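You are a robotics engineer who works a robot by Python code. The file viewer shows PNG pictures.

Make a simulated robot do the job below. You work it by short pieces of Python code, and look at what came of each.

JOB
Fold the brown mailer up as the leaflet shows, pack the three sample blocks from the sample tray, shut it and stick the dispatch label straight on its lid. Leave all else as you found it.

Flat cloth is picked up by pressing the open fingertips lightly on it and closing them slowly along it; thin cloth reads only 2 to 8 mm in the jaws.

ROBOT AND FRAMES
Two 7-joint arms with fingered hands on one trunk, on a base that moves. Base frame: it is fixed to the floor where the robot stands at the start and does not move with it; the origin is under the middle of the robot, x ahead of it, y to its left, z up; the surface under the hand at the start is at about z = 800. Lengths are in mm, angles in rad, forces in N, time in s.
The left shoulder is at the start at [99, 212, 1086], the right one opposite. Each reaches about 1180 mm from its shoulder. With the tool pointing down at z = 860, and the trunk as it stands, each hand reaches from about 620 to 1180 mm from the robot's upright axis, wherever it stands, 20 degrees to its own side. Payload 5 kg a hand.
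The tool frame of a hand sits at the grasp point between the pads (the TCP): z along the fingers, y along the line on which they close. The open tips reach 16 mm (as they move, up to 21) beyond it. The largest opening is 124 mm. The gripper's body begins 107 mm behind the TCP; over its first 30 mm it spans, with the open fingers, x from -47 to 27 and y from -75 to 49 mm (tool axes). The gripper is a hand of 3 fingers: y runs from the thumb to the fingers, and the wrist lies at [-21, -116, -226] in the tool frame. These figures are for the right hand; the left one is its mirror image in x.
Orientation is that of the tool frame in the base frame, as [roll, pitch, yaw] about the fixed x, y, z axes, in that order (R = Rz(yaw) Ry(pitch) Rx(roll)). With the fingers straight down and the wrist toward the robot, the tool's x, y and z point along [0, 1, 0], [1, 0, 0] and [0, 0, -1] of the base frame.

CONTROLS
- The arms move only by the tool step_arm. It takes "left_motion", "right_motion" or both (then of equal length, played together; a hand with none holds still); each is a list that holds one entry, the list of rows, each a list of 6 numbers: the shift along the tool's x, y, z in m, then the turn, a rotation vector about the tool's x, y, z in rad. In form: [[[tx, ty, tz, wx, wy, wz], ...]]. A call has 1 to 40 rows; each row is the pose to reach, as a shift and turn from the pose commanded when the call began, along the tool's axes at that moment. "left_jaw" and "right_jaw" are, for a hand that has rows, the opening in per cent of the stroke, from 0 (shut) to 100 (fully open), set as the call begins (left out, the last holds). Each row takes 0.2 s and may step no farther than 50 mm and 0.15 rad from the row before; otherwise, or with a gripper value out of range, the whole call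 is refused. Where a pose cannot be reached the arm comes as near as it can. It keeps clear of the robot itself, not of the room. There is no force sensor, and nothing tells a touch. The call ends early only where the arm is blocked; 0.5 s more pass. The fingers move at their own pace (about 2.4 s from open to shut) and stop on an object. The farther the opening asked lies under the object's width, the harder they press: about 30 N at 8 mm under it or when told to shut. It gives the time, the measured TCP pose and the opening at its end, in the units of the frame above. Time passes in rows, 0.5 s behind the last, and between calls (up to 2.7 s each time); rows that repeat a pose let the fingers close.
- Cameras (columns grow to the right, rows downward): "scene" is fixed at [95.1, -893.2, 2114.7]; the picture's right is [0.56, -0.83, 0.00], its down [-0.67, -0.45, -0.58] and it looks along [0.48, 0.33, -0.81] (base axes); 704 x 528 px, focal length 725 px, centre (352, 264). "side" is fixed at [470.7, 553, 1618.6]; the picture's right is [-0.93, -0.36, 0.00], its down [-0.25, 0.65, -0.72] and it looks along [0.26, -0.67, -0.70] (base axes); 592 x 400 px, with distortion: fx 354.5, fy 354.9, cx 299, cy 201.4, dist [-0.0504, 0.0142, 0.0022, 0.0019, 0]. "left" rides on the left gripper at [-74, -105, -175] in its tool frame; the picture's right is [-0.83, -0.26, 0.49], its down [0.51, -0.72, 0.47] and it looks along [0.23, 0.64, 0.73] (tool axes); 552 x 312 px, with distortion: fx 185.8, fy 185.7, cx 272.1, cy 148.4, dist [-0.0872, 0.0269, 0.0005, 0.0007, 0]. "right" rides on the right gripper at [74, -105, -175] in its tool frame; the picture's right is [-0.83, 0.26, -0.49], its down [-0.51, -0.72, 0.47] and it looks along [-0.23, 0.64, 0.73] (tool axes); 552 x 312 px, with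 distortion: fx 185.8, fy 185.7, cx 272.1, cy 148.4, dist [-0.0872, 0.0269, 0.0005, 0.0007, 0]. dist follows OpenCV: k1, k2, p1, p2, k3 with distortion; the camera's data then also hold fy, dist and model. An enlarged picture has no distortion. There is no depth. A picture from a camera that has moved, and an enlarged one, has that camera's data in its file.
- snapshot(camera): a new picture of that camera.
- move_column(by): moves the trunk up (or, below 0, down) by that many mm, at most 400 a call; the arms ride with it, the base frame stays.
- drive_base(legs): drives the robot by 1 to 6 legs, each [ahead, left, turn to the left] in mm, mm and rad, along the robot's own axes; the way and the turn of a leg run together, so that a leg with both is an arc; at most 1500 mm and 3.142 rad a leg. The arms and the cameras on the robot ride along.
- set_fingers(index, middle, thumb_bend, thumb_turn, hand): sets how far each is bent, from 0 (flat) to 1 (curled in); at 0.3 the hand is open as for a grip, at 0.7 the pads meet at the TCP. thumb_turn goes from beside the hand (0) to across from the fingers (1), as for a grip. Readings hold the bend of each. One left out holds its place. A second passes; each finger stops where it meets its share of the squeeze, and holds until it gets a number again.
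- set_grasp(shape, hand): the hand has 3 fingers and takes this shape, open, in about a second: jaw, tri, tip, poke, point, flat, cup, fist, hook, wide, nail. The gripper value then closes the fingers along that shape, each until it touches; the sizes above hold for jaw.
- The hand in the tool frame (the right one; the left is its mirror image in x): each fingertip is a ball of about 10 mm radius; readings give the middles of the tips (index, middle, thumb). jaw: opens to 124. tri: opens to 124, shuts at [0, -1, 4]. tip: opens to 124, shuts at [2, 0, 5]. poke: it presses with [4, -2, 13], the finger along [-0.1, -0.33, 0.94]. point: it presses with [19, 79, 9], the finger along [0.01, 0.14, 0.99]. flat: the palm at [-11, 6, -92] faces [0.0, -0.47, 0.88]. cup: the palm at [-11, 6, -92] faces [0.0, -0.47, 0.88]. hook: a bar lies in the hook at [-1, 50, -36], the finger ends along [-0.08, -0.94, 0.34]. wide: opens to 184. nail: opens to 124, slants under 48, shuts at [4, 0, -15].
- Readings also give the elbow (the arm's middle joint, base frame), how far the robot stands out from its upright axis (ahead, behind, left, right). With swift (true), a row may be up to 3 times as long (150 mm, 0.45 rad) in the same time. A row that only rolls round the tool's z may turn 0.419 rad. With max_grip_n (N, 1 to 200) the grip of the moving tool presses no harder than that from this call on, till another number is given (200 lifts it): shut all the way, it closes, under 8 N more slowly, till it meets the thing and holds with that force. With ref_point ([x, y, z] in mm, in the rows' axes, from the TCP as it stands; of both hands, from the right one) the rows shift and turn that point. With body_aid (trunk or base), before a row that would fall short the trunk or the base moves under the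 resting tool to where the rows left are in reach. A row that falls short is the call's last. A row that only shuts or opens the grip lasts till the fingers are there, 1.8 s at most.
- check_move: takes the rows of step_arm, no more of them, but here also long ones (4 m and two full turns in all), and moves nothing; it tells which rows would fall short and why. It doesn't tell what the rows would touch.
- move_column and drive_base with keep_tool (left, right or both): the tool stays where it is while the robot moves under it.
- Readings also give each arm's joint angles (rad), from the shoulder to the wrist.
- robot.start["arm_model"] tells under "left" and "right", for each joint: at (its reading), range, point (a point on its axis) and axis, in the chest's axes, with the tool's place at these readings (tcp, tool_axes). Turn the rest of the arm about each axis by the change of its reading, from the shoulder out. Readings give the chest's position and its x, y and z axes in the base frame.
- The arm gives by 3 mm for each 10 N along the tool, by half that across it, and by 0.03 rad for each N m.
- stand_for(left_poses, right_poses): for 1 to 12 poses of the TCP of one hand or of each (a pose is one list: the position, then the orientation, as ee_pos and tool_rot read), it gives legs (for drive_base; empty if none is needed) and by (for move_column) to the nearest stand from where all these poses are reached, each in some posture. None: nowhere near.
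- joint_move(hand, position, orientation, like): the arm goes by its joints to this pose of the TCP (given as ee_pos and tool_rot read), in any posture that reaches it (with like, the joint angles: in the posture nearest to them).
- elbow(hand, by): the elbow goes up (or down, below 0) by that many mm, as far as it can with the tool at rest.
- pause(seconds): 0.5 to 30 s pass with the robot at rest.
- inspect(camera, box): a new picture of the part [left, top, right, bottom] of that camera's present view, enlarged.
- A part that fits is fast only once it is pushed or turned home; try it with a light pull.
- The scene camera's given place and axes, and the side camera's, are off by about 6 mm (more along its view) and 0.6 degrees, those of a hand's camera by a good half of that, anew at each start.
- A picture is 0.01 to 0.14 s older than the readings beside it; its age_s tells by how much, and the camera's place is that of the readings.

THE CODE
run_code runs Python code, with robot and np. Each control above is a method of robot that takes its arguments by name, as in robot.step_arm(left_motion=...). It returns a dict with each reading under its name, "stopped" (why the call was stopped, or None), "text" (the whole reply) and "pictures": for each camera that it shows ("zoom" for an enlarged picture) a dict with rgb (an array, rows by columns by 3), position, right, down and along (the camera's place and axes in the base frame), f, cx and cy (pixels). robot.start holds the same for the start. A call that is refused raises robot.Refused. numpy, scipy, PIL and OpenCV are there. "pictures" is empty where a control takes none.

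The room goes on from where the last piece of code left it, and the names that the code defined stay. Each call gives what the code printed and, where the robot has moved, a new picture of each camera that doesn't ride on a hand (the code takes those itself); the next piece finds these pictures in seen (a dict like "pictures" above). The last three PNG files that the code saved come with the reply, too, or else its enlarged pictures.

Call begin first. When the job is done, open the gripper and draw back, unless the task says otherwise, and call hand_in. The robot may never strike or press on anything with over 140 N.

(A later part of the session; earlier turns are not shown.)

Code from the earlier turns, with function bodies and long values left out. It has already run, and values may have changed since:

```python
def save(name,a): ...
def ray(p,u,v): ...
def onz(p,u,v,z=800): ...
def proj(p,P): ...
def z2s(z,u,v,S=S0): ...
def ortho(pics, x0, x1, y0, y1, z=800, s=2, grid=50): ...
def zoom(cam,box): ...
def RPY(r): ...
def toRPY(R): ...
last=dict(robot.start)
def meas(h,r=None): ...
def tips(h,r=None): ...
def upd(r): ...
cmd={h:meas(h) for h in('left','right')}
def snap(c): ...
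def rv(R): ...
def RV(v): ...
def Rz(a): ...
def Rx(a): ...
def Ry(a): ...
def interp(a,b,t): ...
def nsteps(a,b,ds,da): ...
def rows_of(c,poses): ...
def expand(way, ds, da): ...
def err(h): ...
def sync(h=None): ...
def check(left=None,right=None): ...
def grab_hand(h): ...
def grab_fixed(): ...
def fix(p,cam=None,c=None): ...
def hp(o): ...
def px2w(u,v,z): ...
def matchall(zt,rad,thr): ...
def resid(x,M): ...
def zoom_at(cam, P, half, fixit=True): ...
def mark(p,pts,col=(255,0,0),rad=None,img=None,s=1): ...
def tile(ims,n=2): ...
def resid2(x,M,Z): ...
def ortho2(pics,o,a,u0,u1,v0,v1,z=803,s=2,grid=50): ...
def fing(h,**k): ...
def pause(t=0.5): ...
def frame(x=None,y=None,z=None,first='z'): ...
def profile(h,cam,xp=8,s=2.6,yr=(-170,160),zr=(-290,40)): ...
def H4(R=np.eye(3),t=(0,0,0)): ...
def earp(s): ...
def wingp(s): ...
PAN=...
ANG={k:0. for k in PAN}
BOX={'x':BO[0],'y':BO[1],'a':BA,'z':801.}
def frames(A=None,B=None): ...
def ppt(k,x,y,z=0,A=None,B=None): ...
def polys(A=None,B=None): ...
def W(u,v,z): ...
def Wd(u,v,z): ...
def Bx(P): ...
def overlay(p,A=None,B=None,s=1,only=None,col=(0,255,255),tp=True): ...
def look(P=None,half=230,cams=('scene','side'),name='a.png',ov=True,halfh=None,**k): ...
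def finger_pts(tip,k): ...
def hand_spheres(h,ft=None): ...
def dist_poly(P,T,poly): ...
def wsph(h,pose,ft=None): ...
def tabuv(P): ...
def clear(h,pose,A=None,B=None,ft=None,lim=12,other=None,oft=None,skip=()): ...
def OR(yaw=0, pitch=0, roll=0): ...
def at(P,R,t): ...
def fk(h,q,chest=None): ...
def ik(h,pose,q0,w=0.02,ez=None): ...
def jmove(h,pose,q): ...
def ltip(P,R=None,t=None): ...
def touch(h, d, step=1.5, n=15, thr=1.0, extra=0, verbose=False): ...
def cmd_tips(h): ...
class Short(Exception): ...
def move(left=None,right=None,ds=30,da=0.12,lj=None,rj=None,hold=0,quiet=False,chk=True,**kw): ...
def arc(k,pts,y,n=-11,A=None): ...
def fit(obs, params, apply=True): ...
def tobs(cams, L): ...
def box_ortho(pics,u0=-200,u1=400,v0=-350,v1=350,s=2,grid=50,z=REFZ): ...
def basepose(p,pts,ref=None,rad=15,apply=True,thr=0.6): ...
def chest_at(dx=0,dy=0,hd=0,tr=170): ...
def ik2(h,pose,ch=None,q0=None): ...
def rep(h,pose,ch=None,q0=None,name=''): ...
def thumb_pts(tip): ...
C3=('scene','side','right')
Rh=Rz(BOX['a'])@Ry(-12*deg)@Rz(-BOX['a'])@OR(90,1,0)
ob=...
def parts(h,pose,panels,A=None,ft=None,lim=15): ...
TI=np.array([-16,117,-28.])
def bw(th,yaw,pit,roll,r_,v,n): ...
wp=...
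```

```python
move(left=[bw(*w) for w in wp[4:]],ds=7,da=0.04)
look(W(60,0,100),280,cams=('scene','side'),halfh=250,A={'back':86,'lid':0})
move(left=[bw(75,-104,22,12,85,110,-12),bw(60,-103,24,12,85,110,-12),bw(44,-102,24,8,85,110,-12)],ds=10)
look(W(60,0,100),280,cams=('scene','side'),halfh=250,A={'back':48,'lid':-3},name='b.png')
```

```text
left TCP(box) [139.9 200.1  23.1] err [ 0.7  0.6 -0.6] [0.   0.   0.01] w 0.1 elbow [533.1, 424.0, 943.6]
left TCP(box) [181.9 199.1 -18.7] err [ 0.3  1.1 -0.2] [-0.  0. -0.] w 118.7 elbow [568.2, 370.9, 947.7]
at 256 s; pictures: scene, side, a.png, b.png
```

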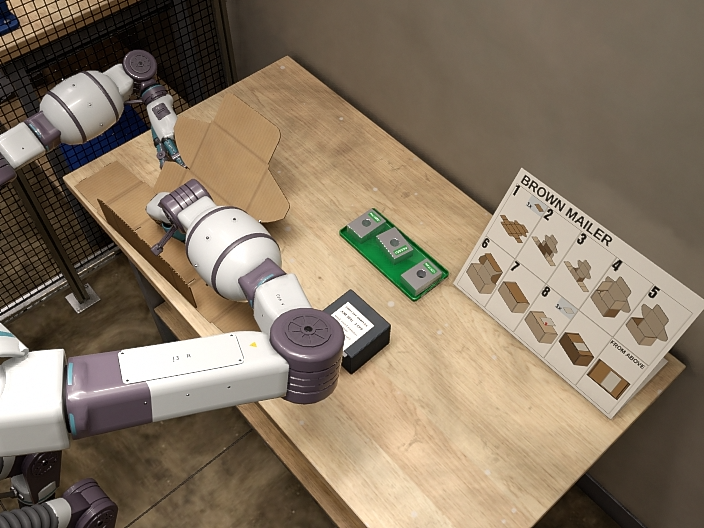

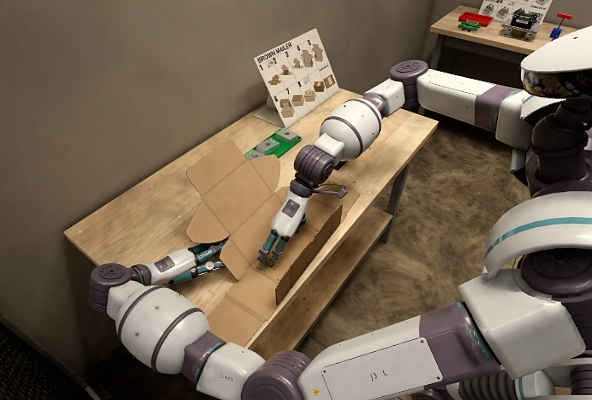

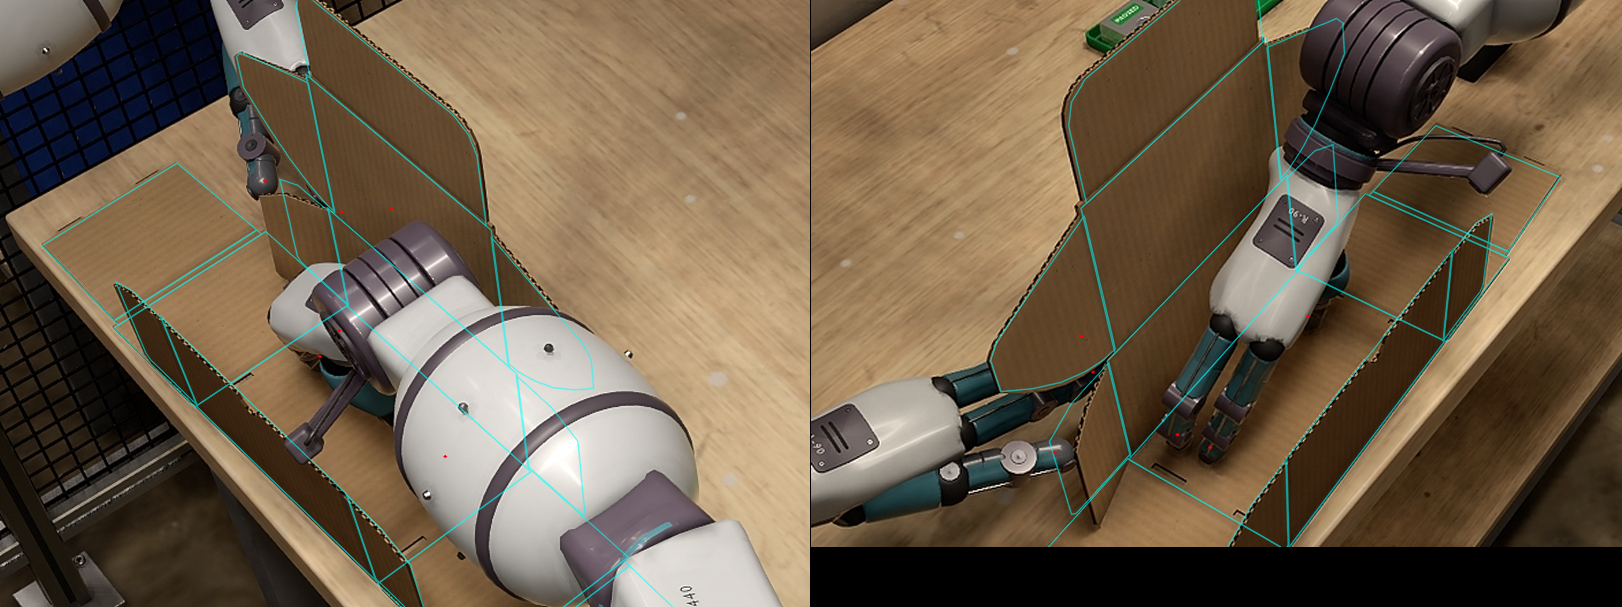

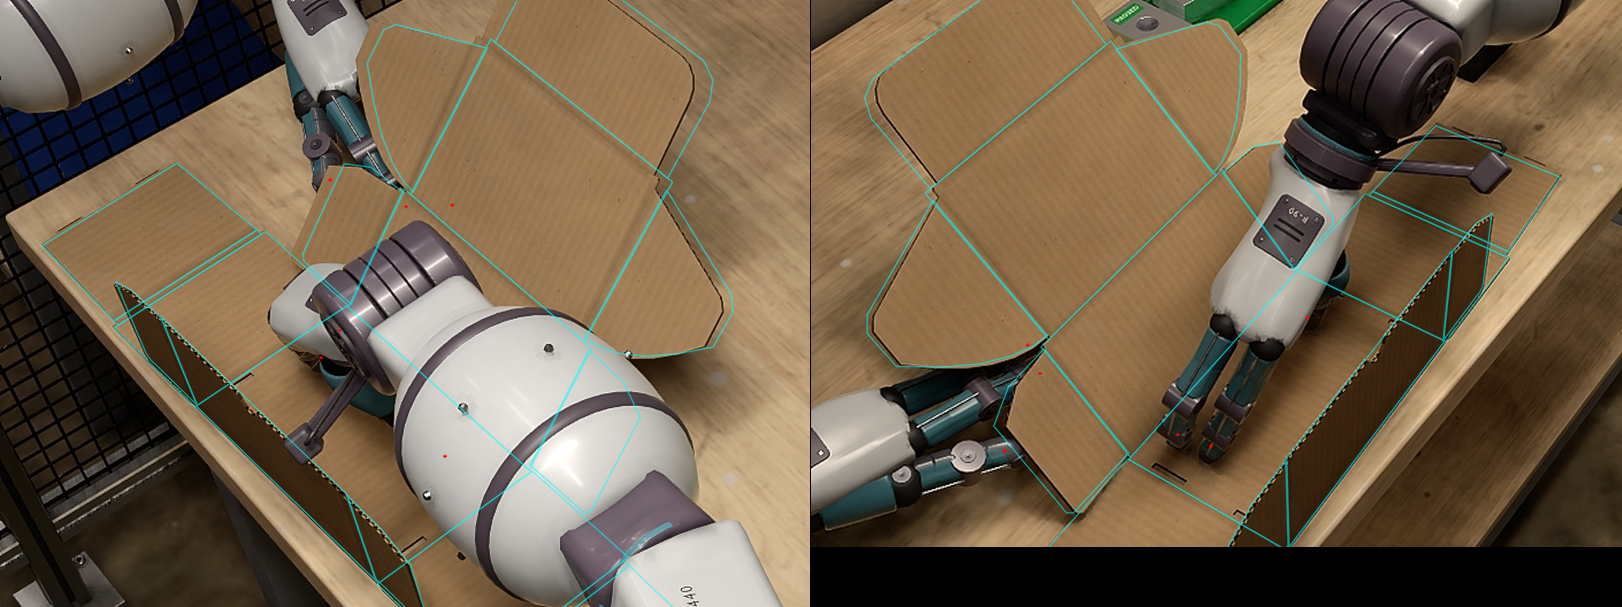

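```python
ANG.update(back=50,lid=-2)
move(right=[(W(28,0,22),Rh)],ds=5); move(right=[(W(15,0,150),Rh)],ds=20,rj=82)
h2=(W(40,-252,17),OR(90,1.5))
move(right=[(W(10,-200,150),OR(90,1.5)),(h2[0]+[0,0,40],h2[1])]); print(Bx(tips('right')))
for th in (50,70,90,110,135): print(th,clear('right',h2,A={'back':th,'lid':0},lim=20,skip=['oR','sR','iR']))
move(right=[(h2[0]+[0,0,1],h2[1])],ds=10); move(right=[(h2[0]+[0,0,-7],h2[1])],ds=3); print(Bx(tips('right')))
look(W(30,-60,60),330,cams=C3,halfh=250)
```

```text
right TCP(box) [28.3  0.4 20.8] err [ 0.4  0.4 -1.2] [-0.  0.  0.] w 116.4 elbow [514.2, -543.5, 1111.7]
right TCP(box) [ 16.1   2.3 149.3] err [ 1.5  2.  -0.7] [-0.01  0.    0.  ] w 102.5 elbow [517.6, -550.3, 1183.5]
right TCP(box) [  39.4 -251.    56.3] err [-0.4  1.1 -0.7] [-0.    0.01 -0.  ] w 102.5 elbow [350.6, -672.4, 1147.3]
[[  31.56 -191.35   52.6 ]
 [  55.76 -190.89   52.1 ]
 [  39.39 -313.26   50.97]]
50 eBR:middle3:18 TABLE:thumb3:2
70 eBR:middle3:17 TABLE:thumb3:2
90 eBR:middle2:12 TABLE:thumb3:2
110 eBR:middle2:9 TABLE:thumb3:2
135 eBR:middle3:12 TABLE:thumb3:2
right TCP(box) [  41.4 -252.4   18.5] err [ 1.3 -0.7  0.5] [-0.    0.01 -0.  ] w 102.5 elbow [353.3, -671.0, 1136.5]
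right TCP(box) [  40.4 -250.2   16.8] err [0.8 1.6 6.8] [-0.01  0.   -0.  ] w 100.3 elbow [352.4, -668.0, 1135.2]
[[  32.6  -190.66   12.39]
 [  55.4  -190.51   13.64]
 [  40.76 -312.69   13.15]]
at 266 s; pictures: scene, side, a.png
```

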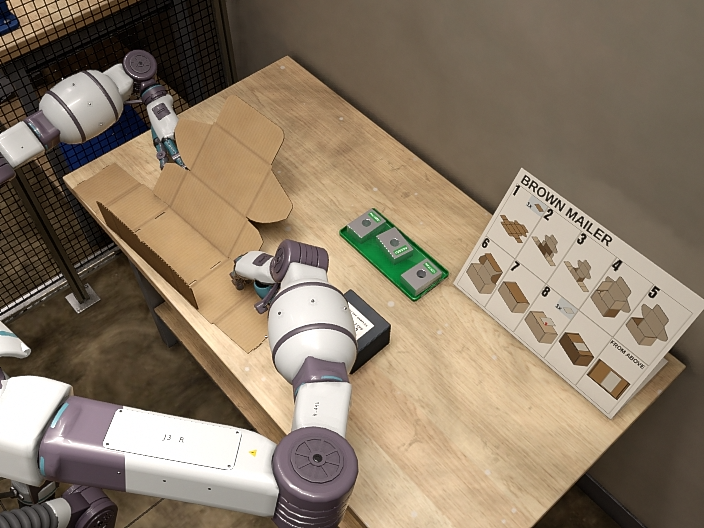

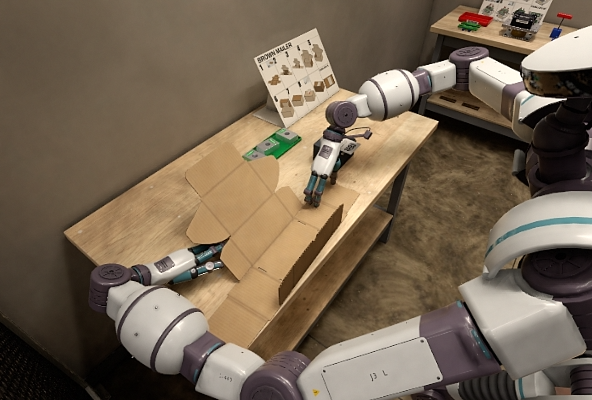

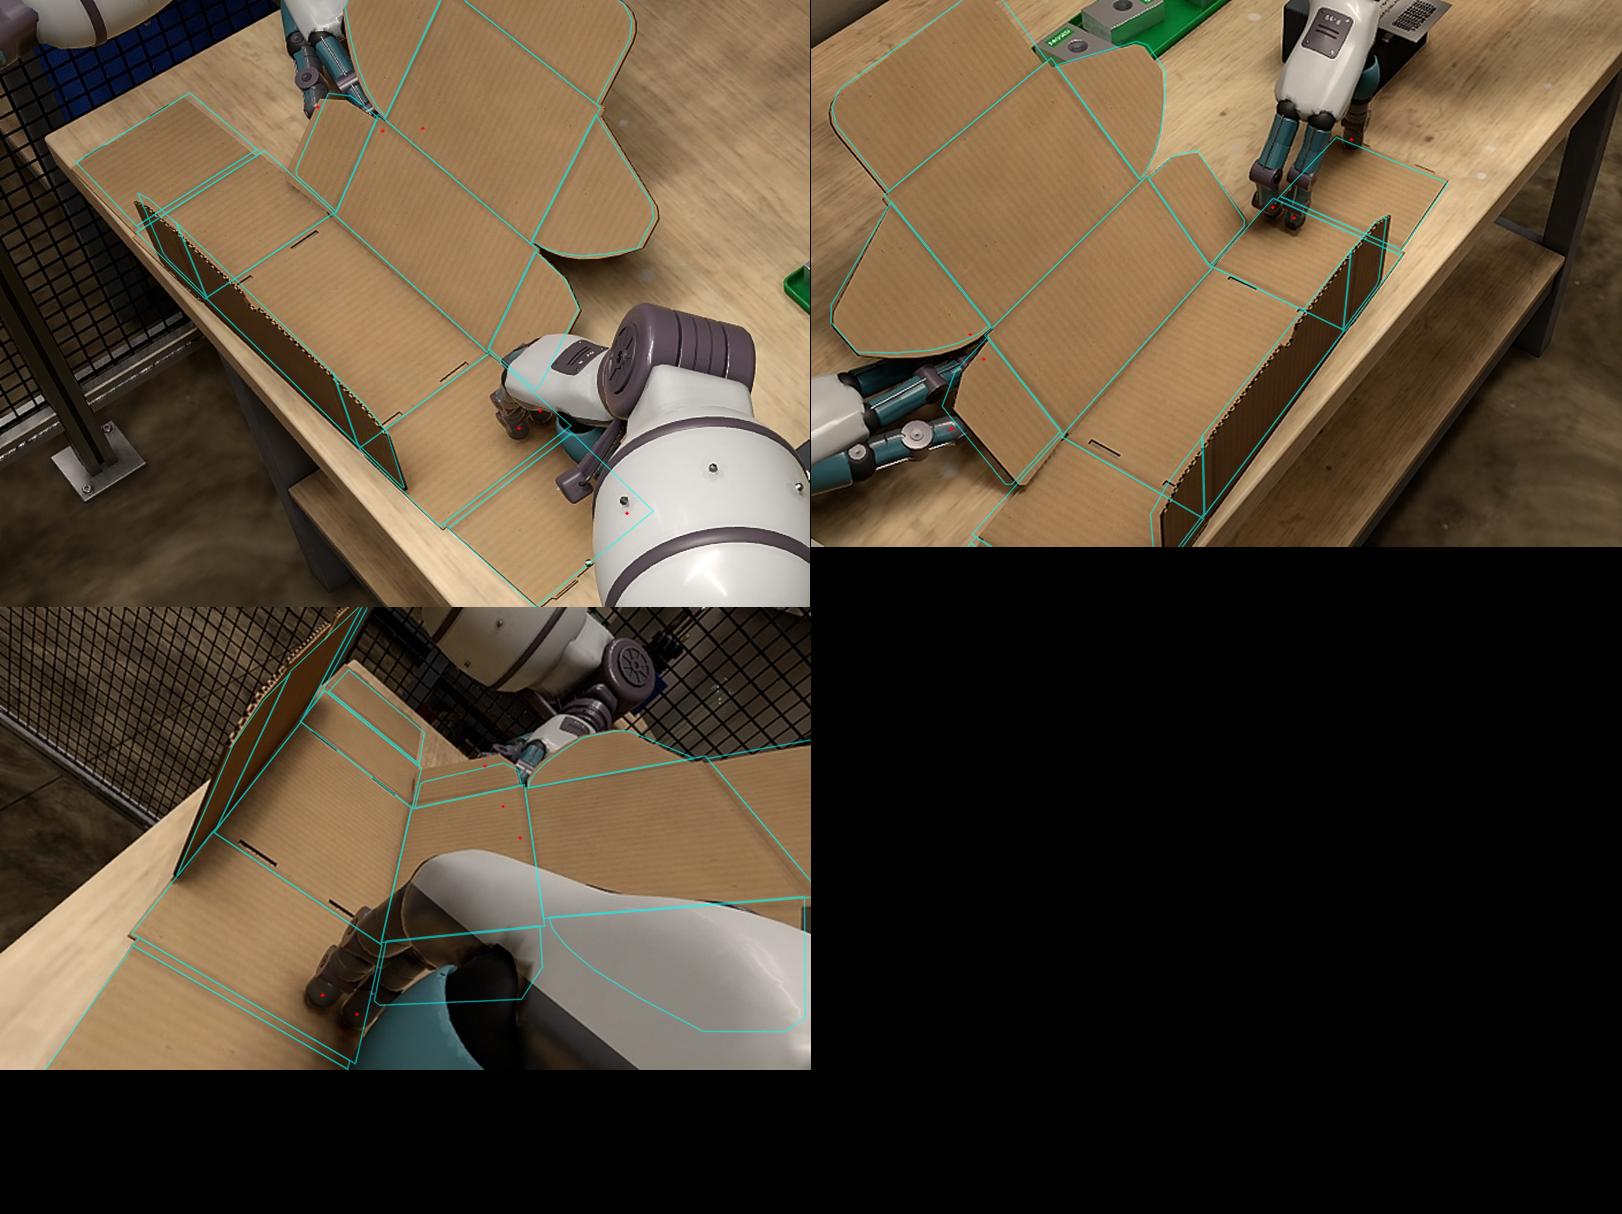

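```python
ob=tobs(C3,[('base',35,102,304,239),('base',35,-102,454,371),('base',35,102,1104,447),('base',35,-102,1242,283),('base',-35,-102,258,853),('iR',102,-61,1447,181),('iL',102,-61,187,96),('iL',102,61,74,166)])
fit(ob,['x','y','a'])
move(left=[bw(52,-102,23,0,85,108,-12),bw(60,-103,22,-6,85,108,-12)],ds=8)
fing('left',thumb_bend=0.25,thumb_turn=0);pause(1.5); print(last['left_fingertips'],Bx(tips('left')))
wp=[(70,-104,20,-4,85,104,-12),(80,-105,19,-2,85,100,-12),(90,-105,18,0,85,98,-12),(100,-105,16,0,85,96,-12),(108,-105,15,0,85,96,-12),(115,-105,14,0,85,96,-12)]
for w in wp: print(w[0],parts('left',bw(*w),['back','eBL','lid','wL'],A={'back':w[0],'lid':0},lim=8),clear('left',bw(*w),A={'back':w[0]},skip=['back','eBL','lid','wL']))
move(left=[bw(*w) for w in wp],ds=7,da=0.04)
print(last['left_fingertips'],err('right'))
look(W(20,0,100),330,cams=C3,halfh=250,A={'back':115,'lid':2})
```

```text
{'x': 708.941, 'y': -27.69, 'a': -0.2} res [ 1.7  0.2  0.1  1.6 -1.5  1.8 -0.5  1.3 -0.6  2.6  0.9  0.4 -0.4 -0.3 -1.  -0.1]
left TCP(box) [150.3 202.6  -1.4] err [0.2 1.  0.8] [-0. -0. -0.] w 118.8 elbow [576.6, 377.1, 963.5]
[[-15.0, 117.2, -30.4], [15.3, 125.0, -16.1], [-130.1, -10.7, -87.3]] [[122.58 109.78  69.8 ]
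 [148.11  90.98  56.45]
 [ 42.97 271.74  86.42]]
70 {'back:index2': 7, 'back:index3': 1, 'eBL:index2': 2, 'eBL:index3': 1, 'wL:index1': 8, 'wL:index2': 5, 'wL:index3': 5} 
80 {'back:index2': 6, 'back:index3': 2, 'eBL:index2': 5, 'eBL:index3': 2, 'lid:index3': 8, 'wL:index2': 7, 'wL:index3': 7} 
90 {'back:index2': 7, 'back:index3': 2, 'eBL:index2': 7, 'eBL:index3': 4} 
100 {'back:index3': 2, 'eBL:index3': 5} 
108 {'back:index3': 3, 'eBL:index3': 5} 
115 {'back:index3': 3, 'eBL:index3': 5} 
left TCP(box) [ 85.8 194.3  27.2] err [ 0.6 -0.8 -0.7] [-0.01  0.    0.01] w 168.2 elbow [517.0, 447.1, 948.1]
[[-14.1, 117.4, -29.1], [15.3, 125.0, -16.1], [-130.1, -10.7, -87.3]] (array([0.48, 1.64, 7.  ]), array([-0.01,  0.  ,  0.01]))
at 275 s; pictures: scene, side, a.png
```

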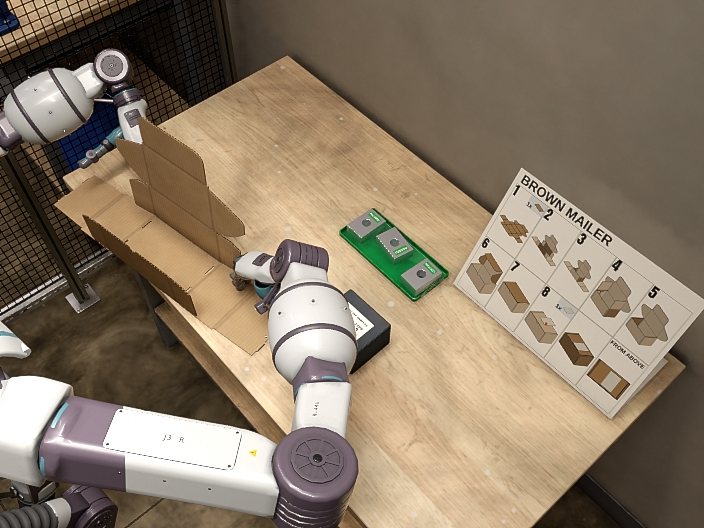

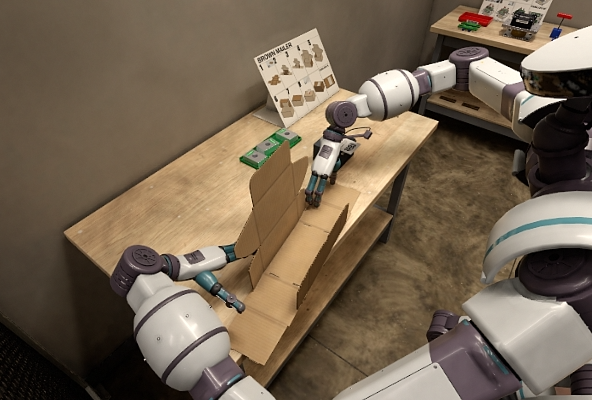

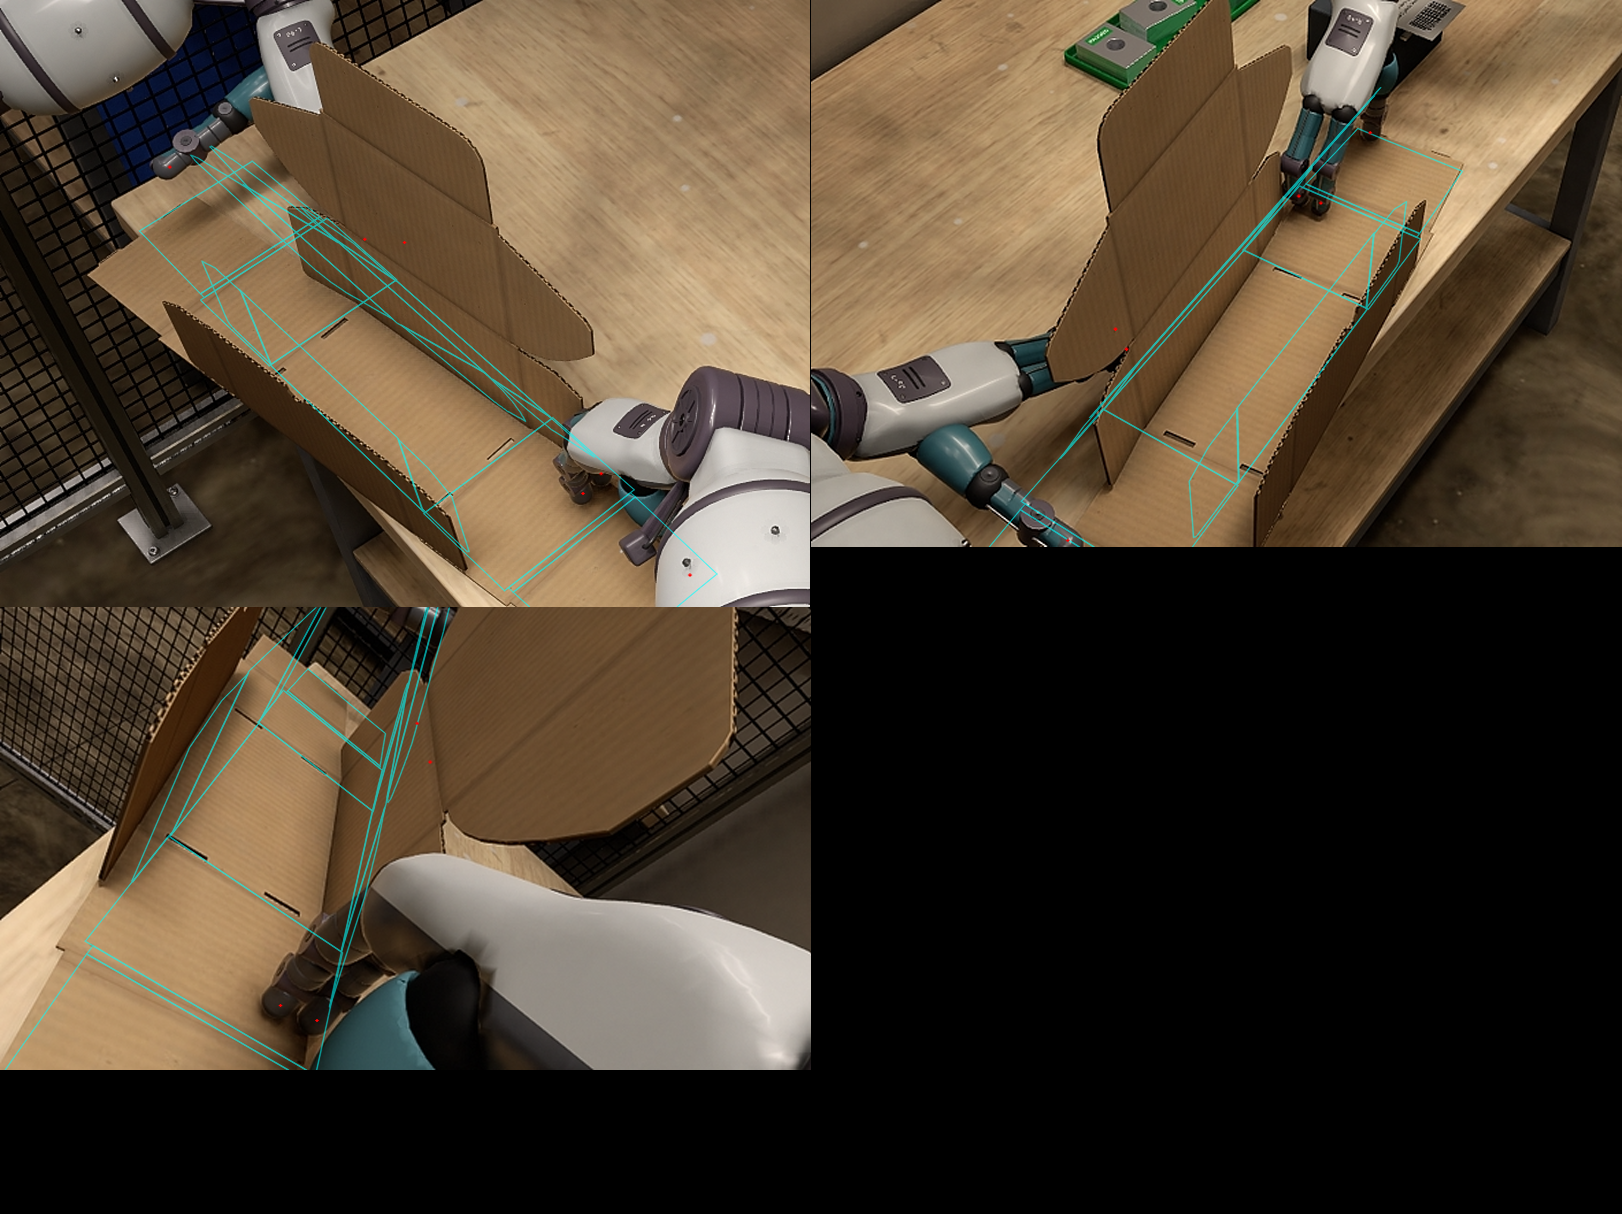

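```python
move(left=[bw(95,-105,17,0,85,98,-12),bw(75,-104,20,-4,85,100,-12),bw(62,-104,20,-4,85,100,-12)],ds=10)
BOX['a']+=0.12; P_=W(-36,0,0); BOX['x'],BOX['y']=P_[:2]
look(W(20,0,60),330,cams=C3,halfh=250,A={'back':50,'lid':-2})
```

```text
left TCP(box) [152.9 195.8   1.7] err [ 0.3  1.1 -1.7] [-0.  0.  0.] w 190.0 elbow [573.3, 380.0, 962.0]
at 277 s; pictures: scene, side, a.png
```

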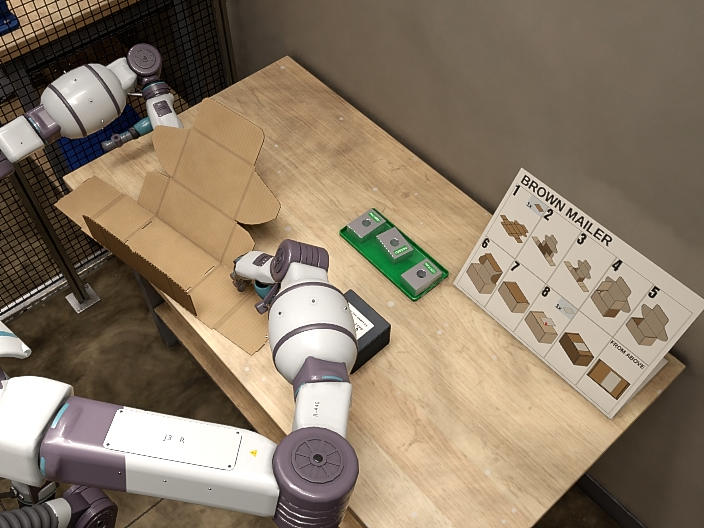

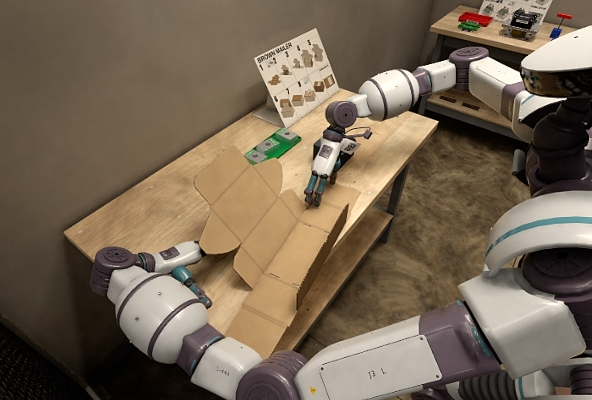

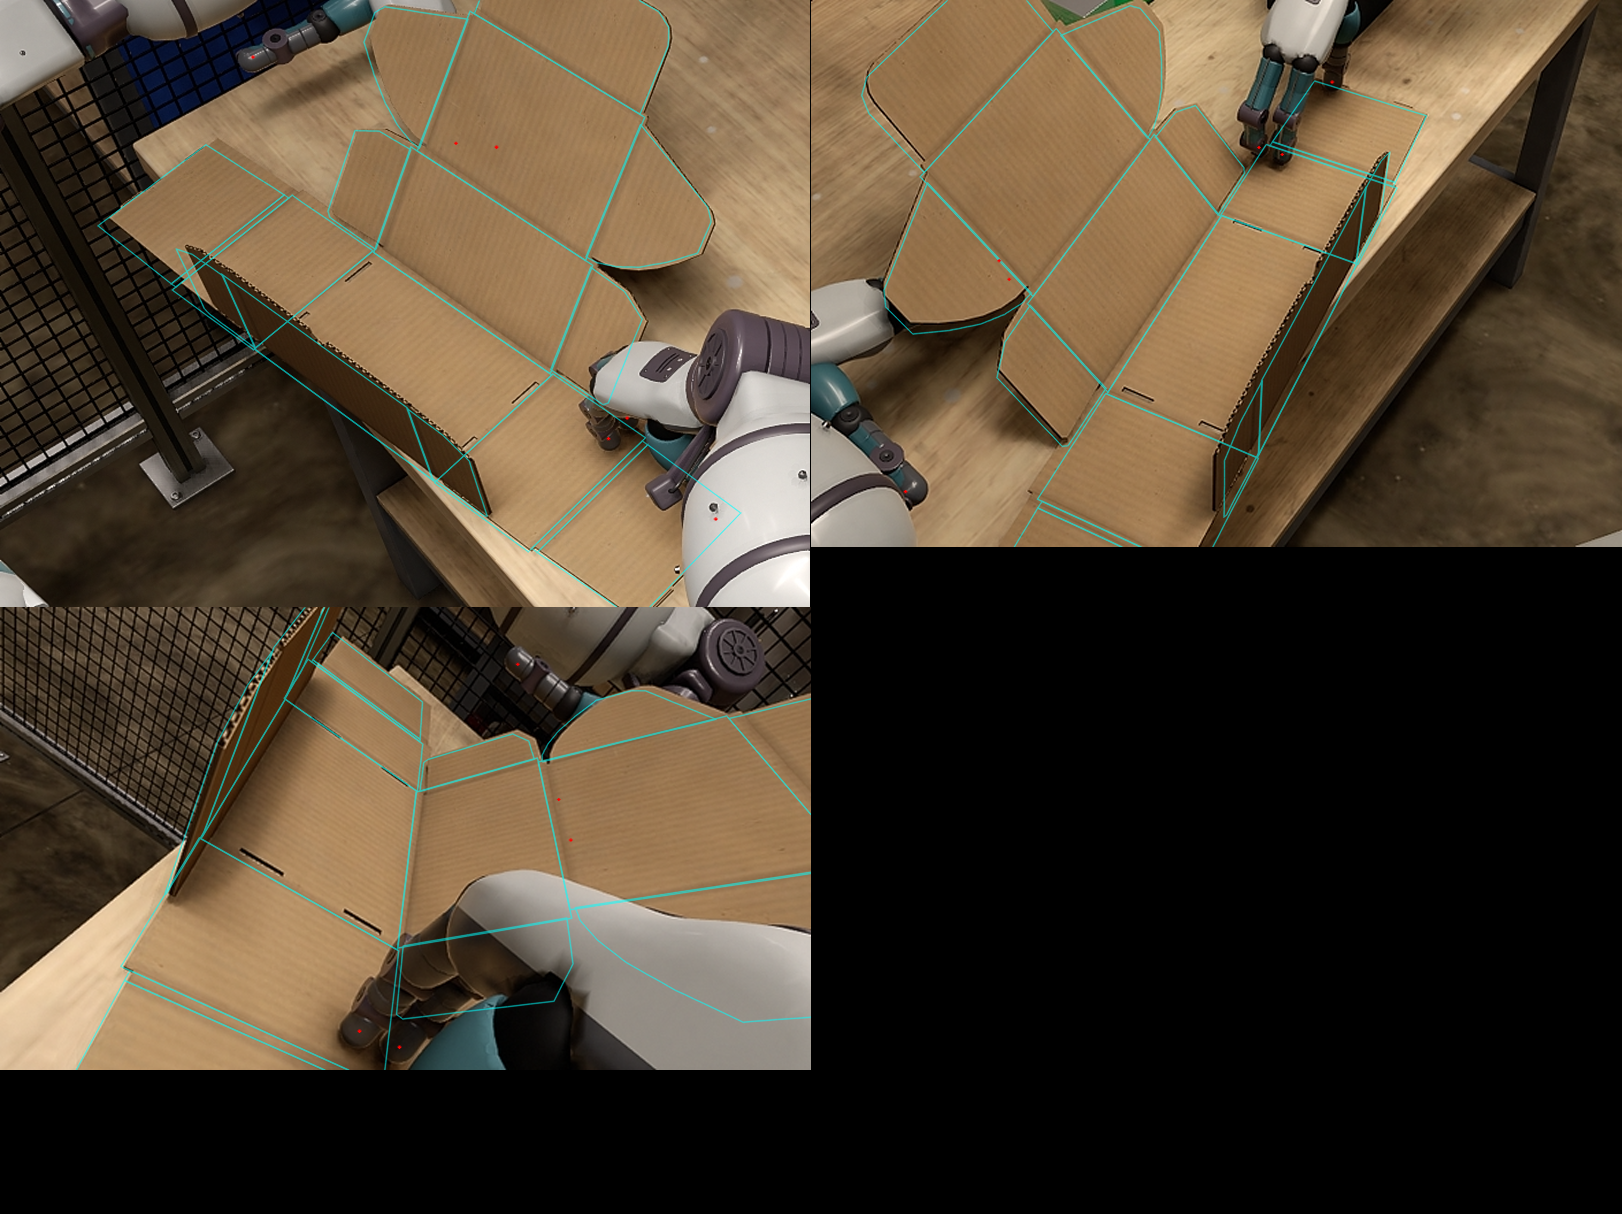

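```python
ob=tobs(C3,[('base',35,102,358,272),('base',35,-102,526,392),('base',35,102,1138,395),('base',35,-102,1248,226),('base',-35,-102,261,862),('base',35,-102,362,922),('iR',102,-61,1426,114),('iL',102,-61,214,139),('iL',102,61,107,217),('wR',94,-8,703,255),('wR',94,20,716,222),('wL',94,8,909,323)])
fit(ob,['x','y','a','back']); print(tabuv(W(0,0,0)))
p_,R_=cmd['right']; move(right=(p_+[0,0,20],R_),ds=8,rj=76)
h2=(W(30,-247,17),OR(90,1.5))
move(right=[(h2[0]+[0,0,13],h2[1]),(h2[0]+[0,0,1],h2[1])],ds=10); move(right=[(h2[0]+[0,0,-11],h2[1])],ds=3); print(Bx(tips('right')))
move(left=[at(W(185,110,75),OR(-105,14,0),TI)])
fing('left',thumb_bend=1,thumb_turn=1);pause(3); print(last['left_fingertips'],Bx(tips('left')))
wp=[(48,-105,22,0,85,20,-14),(60,-105,20,0,85,-10,-12),(75,-105,18,0,86,-15,-12),(90,-105,17,0,87,-15,-12),(100,-105,16,0,87,-15,-12),(110,-105,15,0,87,-15,-12),(120,-105,14,0,87,-15,-12),(133,-105,13,0,87,-15,-12)]
for w in wp: print(w[0],parts('left',bw(*w),['back','eBL','lid','wL'],A={'back':w[0],'lid':0},lim=8),clear('left',bw(*w),A={'back':w[0]},skip=['back','eBL','lid','wL']))
print(check(left=[bw(*w) for w in wp])[:300])
```

```text
{'x': 678.446, 'y': -26.767, 'a': -0.096, 'back': 50.65} res [-0.8  1.  -1.4  1.7  0.   1.7 -0.7  1.4 -0.   3.  -0.6  1.9 -0.   0.7  2.2 -0.2  0.7  1.2 -0.9 -1.1 -0.3  0.5 -1.2  1.2]
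[[-89.58 -42.95]]
right TCP(box) [  44.  -250.5   30.8] err [-0.2  0.7  0.8] [-0.  0. -0.] w 94.2 elbow [353.3, -670.2, 1140.0]
right TCP(box) [  31.4 -246.1   17.9] err [ 1.4  0.8 -0.1] [-0.01  0.    0.  ] w 93.9 elbow [358.1, -666.6, 1134.8]
right TCP(box) [  30.2 -245.4   18.3] err [ 0.3  1.6 12.3] [-0.01 -0.   -0.  ] w 94.5 elbow [358.1, -666.9, 1132.7]
[[  21.47 -188.4    13.83]
 [  45.27 -189.24   14.6 ]
 [  30.53 -304.32   13.52]]
left TCP(box) [228.8 211.1  18.7] err [ 0.9  2.1 -0.8] [-0.01 -0.    0.  ] w 193.5 elbow [573.2, 395.6, 971.7]
[[-16.3, 119.6, -29.9], [15.3, 125.0, -16.1], [-49.1, 50.4, -60.3]] [[184.74 110.63  76.95]
 [213.11  94.13  65.09]
 [172.14 191.16  89.  ]]
48 {'back:index1': 3, 'back:index2': 0, 'back:index3': 0, 'back:thumb3': -11, 'eBL:thumb1': -11, 'eBL:thumb2': -13, 'eBL:thumb3': -11, 'lid:index1': 1, 'lid:index2': 1, 'lid:index3': 2, 'wL:index1': 3, 'wL:palm': 4} 
60 {'back:index1': 5, 'back:index2': 0, 'back:index3': -1, 'back:thumb2': -4, 'back:thumb3': -8, 'eBL:thumb1': -14, 'eBL:thumb2': -11, 'eBL:thumb3': 0, 'lid:index1': 3, 'lid:index2': 1, 'lid:index3': 2, 'lid:thumb2': 5, 'lid:thumb3': 7, 'wL:thumb1': -7, 'wL:thumb2': -1} 
75 {'back:index2': 3, 'back:index3': -1, 'back:thumb1': 7, 'back:thumb2': -7, 'back:thumb3': -8, 'eBL:thumb1': -6, 'eBL:thumb2': -8, 'eBL:thumb3': 4, 'lid:index2': 4, 'lid:index3': 4, 'lid:thumb2': -4, 'lid:thumb3': -1, 'wL:thumb1': -13, 'wL:thumb2': -11, 'wL:thumb3': 3} 
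90 {'back:index2': 6, 'back:index3': 0, 'back:thumb2': -8, 'back:thumb3': -10, 'eBL:thumb1': 1, 'eBL:thumb2': -5, 'eBL:thumb3': 2, 'lid:index2': 7, 'lid:index3': 6, 'lid:thumb2': -8, 'lid:thumb3': -7, 'wL:thumb1': -8, 'wL:thumb2': -13, 'wL:thumb3': -4} 
100 {'back:index2': 7, 'back:index3': 0, 'back:thumb2': -5, 'back:thumb3': -11, 'eBL:thumb1': 6, 'eBL:thumb2': -2, 'eBL:thumb3': 3, 'lid:index3': 7, 'lid:thumb2': -12, 'lid:thumb3': -12, 'wL:thumb1': -3, 'wL:thumb2': -12, 'wL:thumb3': -6} 
110 {'back:index3': 1, 'back:thumb2': -3, 'back:thumb3': -7, 'eBL:thumb2': 3, 'eBL:thumb3': 5, 'lid:index3': 7, 'lid:thumb2': -13, 'lid:thumb3': -13, 'wL:thumb1': 3, 'wL:thumb2': -10, 'wL:thumb3': -8} 
120 {'back:index3': 1, 'back:thumb2': 2, 'back:thumb3': -2, 'eBL:thumb2': 7, 'lid:index3': 7, 'lid:thumb2': -8, 'lid:thumb3': -8, 'wL:thumb2': -6, 'wL:thumb3': -6} 
133 {'back:index3': 2, 'back:thumb2': 7, 'back:thumb3': 3, 'lid:index3': 8, 'lid:thumb2': 0, 'lid:thumb3': 0, 'wL:thumb2': 1, 'wL:thumb3': 1} 
every row is in reach
left fingertips at the last pose, as now bent (base frame): [[694.0, -44.0, 875.0], [720.0, -62.0, 862.0], [688.0, 37.0, 888.0]]
at 286 s; pictures: scene, side
```

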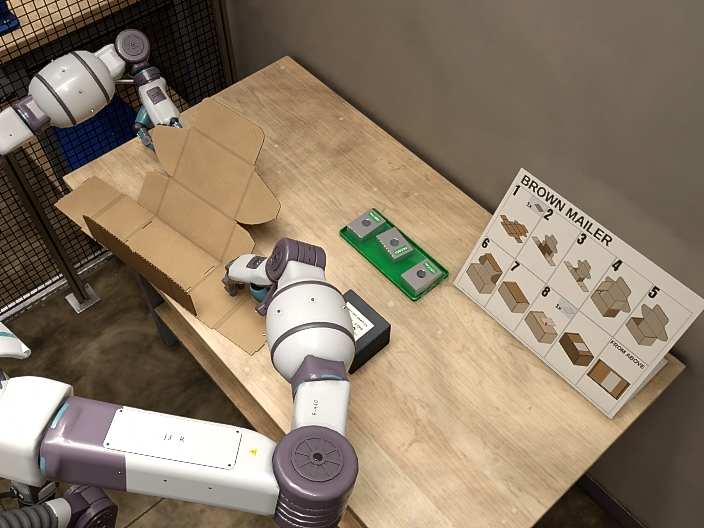

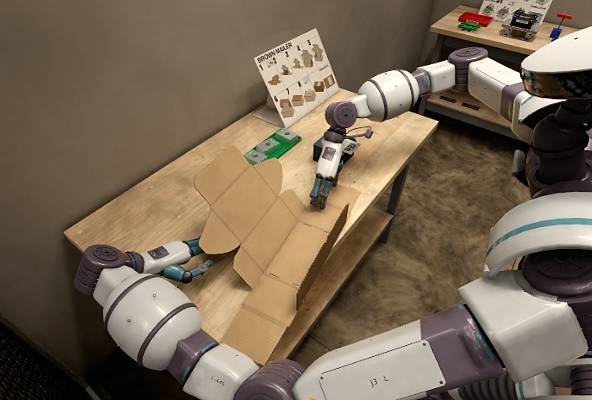

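```python
print(last['left_bend'])
TI=np.array([-15.5,118.5,-29.5])
for yaw,roll,pit in ((-112,25,20),(-115,15,20),(-115,30,22),(-112,40,24)):
    print(yaw,roll,pit)
    wp=[(th,yaw,pit,roll,85,-10,-12) for th in (52,70,90,110,133)]
    for w in wp: print('  ',w[0],parts('left',bw(*w),['back','eBL','lid','wL'],A={'back':w[0],'lid':0},lim=4),clear('left',bw(*w),A={'back':w[0]},skip=['back','eBL','lid','wL']))
    print(check(left=[bw(*w) for w in wp])[:120])
```

```text
[0.0, 0.03, 0.98, 0.06]
-112 25 20
   52 {'back:index1': 0, 'back:index2': -1, 'back:index3': -1, 'back:thumb2': 0, 'back:thumb3': 0, 'eBL:thumb1': 3, 'eBL:thumb2': 1, 'eBL:thumb3': 1, 'lid:index1': -2, 'lid:index2': -2, 'lid:index3': 2, 'lid:palm': 0, 'wL:flange': 2, 'wL:palm': 0} 
   70 {'back:index2': 2, 'back:index3': -1, 'back:thumb2': -4, 'back:thumb3': -4, 'eBL:thumb2': -3, 'eBL:thumb3': -3, 'lid:index2': 4} 
   90 {'back:index3': -1, 'back:thumb2': -8, 'back:thumb3': -8, 'eBL:thumb2': -7, 'eBL:thumb3': -7} 
   110 {'back:index3': 0, 'back:thumb2': -11, 'back:thumb3': -11, 'eBL:thumb2': -9, 'eBL:thumb3': -9} 
   133 {'back:index3': 0, 'back:thumb2': -13, 'back:thumb3': -13, 'eBL:thumb1': 3, 'eBL:thumb2': -10, 'eBL:thumb3': -9} 
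every row is in reach
left fingertips at the last pose, as now bent (base frame): [[695.0, -37.0, 871.0], [720.0, -61.0,
-115 15 20
   52 {'back:index2': 0, 'back:index3': -1, 'back:thumb2': -1, 'back:thumb3': -1, 'eBL:thumb2': -1, 'eBL:thumb3': -1, 'lid:index1': 2, 'lid:index2': 1, 'lid:index3': 3} 
   70 {'back:index2': 4, 'back:index3': -1, 'back:thumb2': -2, 'back:thumb3': -2, 'eBL:thumb2': -2, 'eBL:thumb3': -2} 
   90 {'back:index3': 0, 'back:thumb2': -3, 'back:thumb3': -3, 'eBL:thumb2': -3, 'eBL:thumb3': -3} 
   110 {'back:index3': 0, 'back:thumb2': -4, 'back:thumb3': -4, 'eBL:thumb2': -4, 'eBL:thumb3': -4} 
   133 {'back:index3': 0, 'back:thumb2': -5, 'back:thumb3': -5, 'eBL:thumb2': -4, 'eBL:thumb3': -4} 
every row is in reach
left fingertips at the last pose, as now bent (base frame): [[695.0, -37.0, 871.0], [719.0, -62.0,
-115 30 22
   52 {'back:index1': 2, 'back:index2': 0, 'back:index3': 0, 'lid:index1': 1, 'lid:index2': 1, 'lid:index3': 3} 
   70 {'back:index2': 3, 'back:index3': -1} 
   90 {'back:index3': -1, 'back:thumb2': 1, 'back:thumb3': 1, 'eBL:thumb2': 1, 'eBL:thumb3': 1} 
   110 {'back:index3': 0, 'back:thumb2': -6, 'back:thumb3': -6, 'eBL:thumb2': -4, 'eBL:thumb3': -4} 
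   133 {'back:index3': 0, 'back:thumb2': -12, 'back:thumb3': -12, 'eBL:thumb2': -9, 'eBL:thumb3': -8} 
every row is in reach
left fingertips at the last pose, as now bent (base frame): [[695.0, -37.0, 871.0], [718.0, -62.0,
-112 40 24
   52 {'back:index1': -1, 'back:index2': -1, 'back:index3': -1, 'lid:index1': -1, 'lid:index2': -1, 'lid:index3': 4, 'lid:middle1': 3, 'lid:palm': 2, 'wL:palm': 2} 
   70 {'back:index2': 1, 'back:index3': -1} 
   90 {'back:index2': 4, 'back:index3': -1, 'back:thumb2': 0, 'back:thumb3': 0, 'eBL:thumb2': 2, 'eBL:thumb3': 2} 
   110 {'back:index3': 0, 'back:thumb2': -9, 'back:thumb3': -9, 'eBL:thumb2': -6, 'eBL:thumb3': -5} 
   133 {'back:index3': 0, 'back:thumb2': -10, 'back:thumb3': -11, 'eBL:thumb1': -4, 'eBL:thumb2': -13, 'eBL:thumb3': -4} 
every row is in reach
left fingertips at the last pose, as now bent (base frame): [[695.0, -37.0, 871.0], [718.0, -60.0,
at 286 s; pictures: scene, side
```

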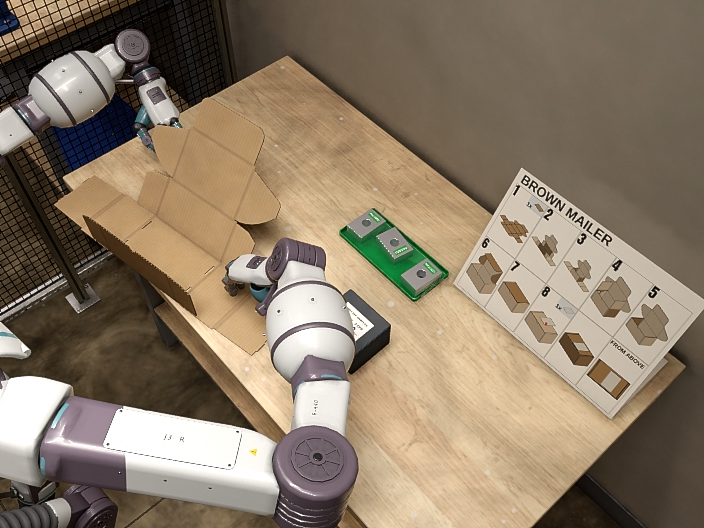

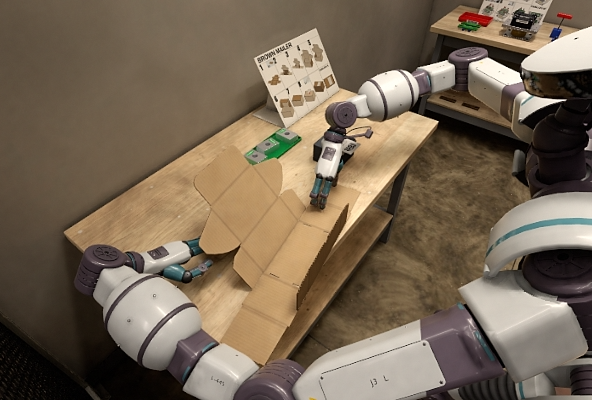

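```python
wp=[(44,-114,22,28,85,10,-13),(52,-116,22,30,85,-10,-12),(65,-117,22,28,85,-10,-12),(78,-118,21,22,86,-10,-12),(90,-119,20,16,87,-10,-12),(100,-120,18,12,87,-10,-12),(110,-120,17,8,87,-10,-12),(120,-120,15,5,87,-10,-12),(127,-120,14,2,87,-10,-12),(132,-120,13,0,87,-10,-12)]
for w in wp: print('  ',w[0],parts('left',bw(*w),['back','eBL','lid','wL'],A={'back':w[0],'lid':0},lim=5),clear('left',bw(*w),A={'back':w[0]},skip=['back','eBL','lid','wL']))
pre=[at(W(175,90,60),OR(-110,20,20),TI)]
print(parts('left',pre[0],['back','eBL','lid','wL'],A={'back':50}))
print(check(left=pre+[bw(*w) for w in wp])[:220])
move(left=pre+[bw(*wp[0])],ds=15)
move(left=[bw(*w) for w in wp[1:7]],ds=7,da=0.04)
print(last['left_fingertips'],err('right'))
look(W(20,0,100),330,cams=C3,halfh=250,A={'back':110,'lid':2})
```

```text
44 {'back:index1': 0, 'back:index2': -1, 'back:index3': 0, 'lid:index1': -2, 'lid:index2': -2, 'lid:index3': 3, 'lid:middle1': 1, 'wL:flange': 4, 'wL:index1': -1, 'wL:middle1': 1, 'wL:palm': -1} 
   52 {'back:index1': 3, 'back:index2': 0, 'back:index3': 0, 'lid:index1': 2, 'lid:index2': 1, 'lid:index3': 3} 
   65 {'back:index2': 2, 'back:index3': -1, 'lid:index2': 5} 
   78 {'back:index3': -1} 
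   90 {'back:index3': 0, 'back:thumb2': 5, 'back:thumb3': 5, 'eBL:thumb2': 5, 'eBL:thumb3': 5} 
   100 {'back:index3': 0} 
   110 {'back:index3': 0} 
   120 {'back:index3': 0} 
   127 {'back:index3': 0} 
   132 {'back:index3': 0} 
{}
every row is in reach
left fingertips at the last pose, as now bent (base frame): [[695.0, -37.0, 874.0], [716.0, -62.0, 861.0], [711.0, 42.0, 887.0]]
left TCP(box) [221.4  81.7  -5.8] err [ 0.8  0.6 -0.7] [-0.   -0.01 -0.  ] w 67.2 elbow [530.9, 375.7, 902.9]
left TCP(box) [122.1  69.9  25.8] err [ 0.5  1.3 -1.3] [-0.    0.    0.01] w 67.5 elbow [533.5, 398.7, 922.3]
[[-13.2, 116.8, -28.7], [15.3, 125.0, -16.1], [-50.1, 49.9, -59.7]] (array([ 1.24,  1.81, 12.1 ]), array([-0.01, -0.01, -0.  ]))
at 294 s; pictures: scene, side, a.png
```

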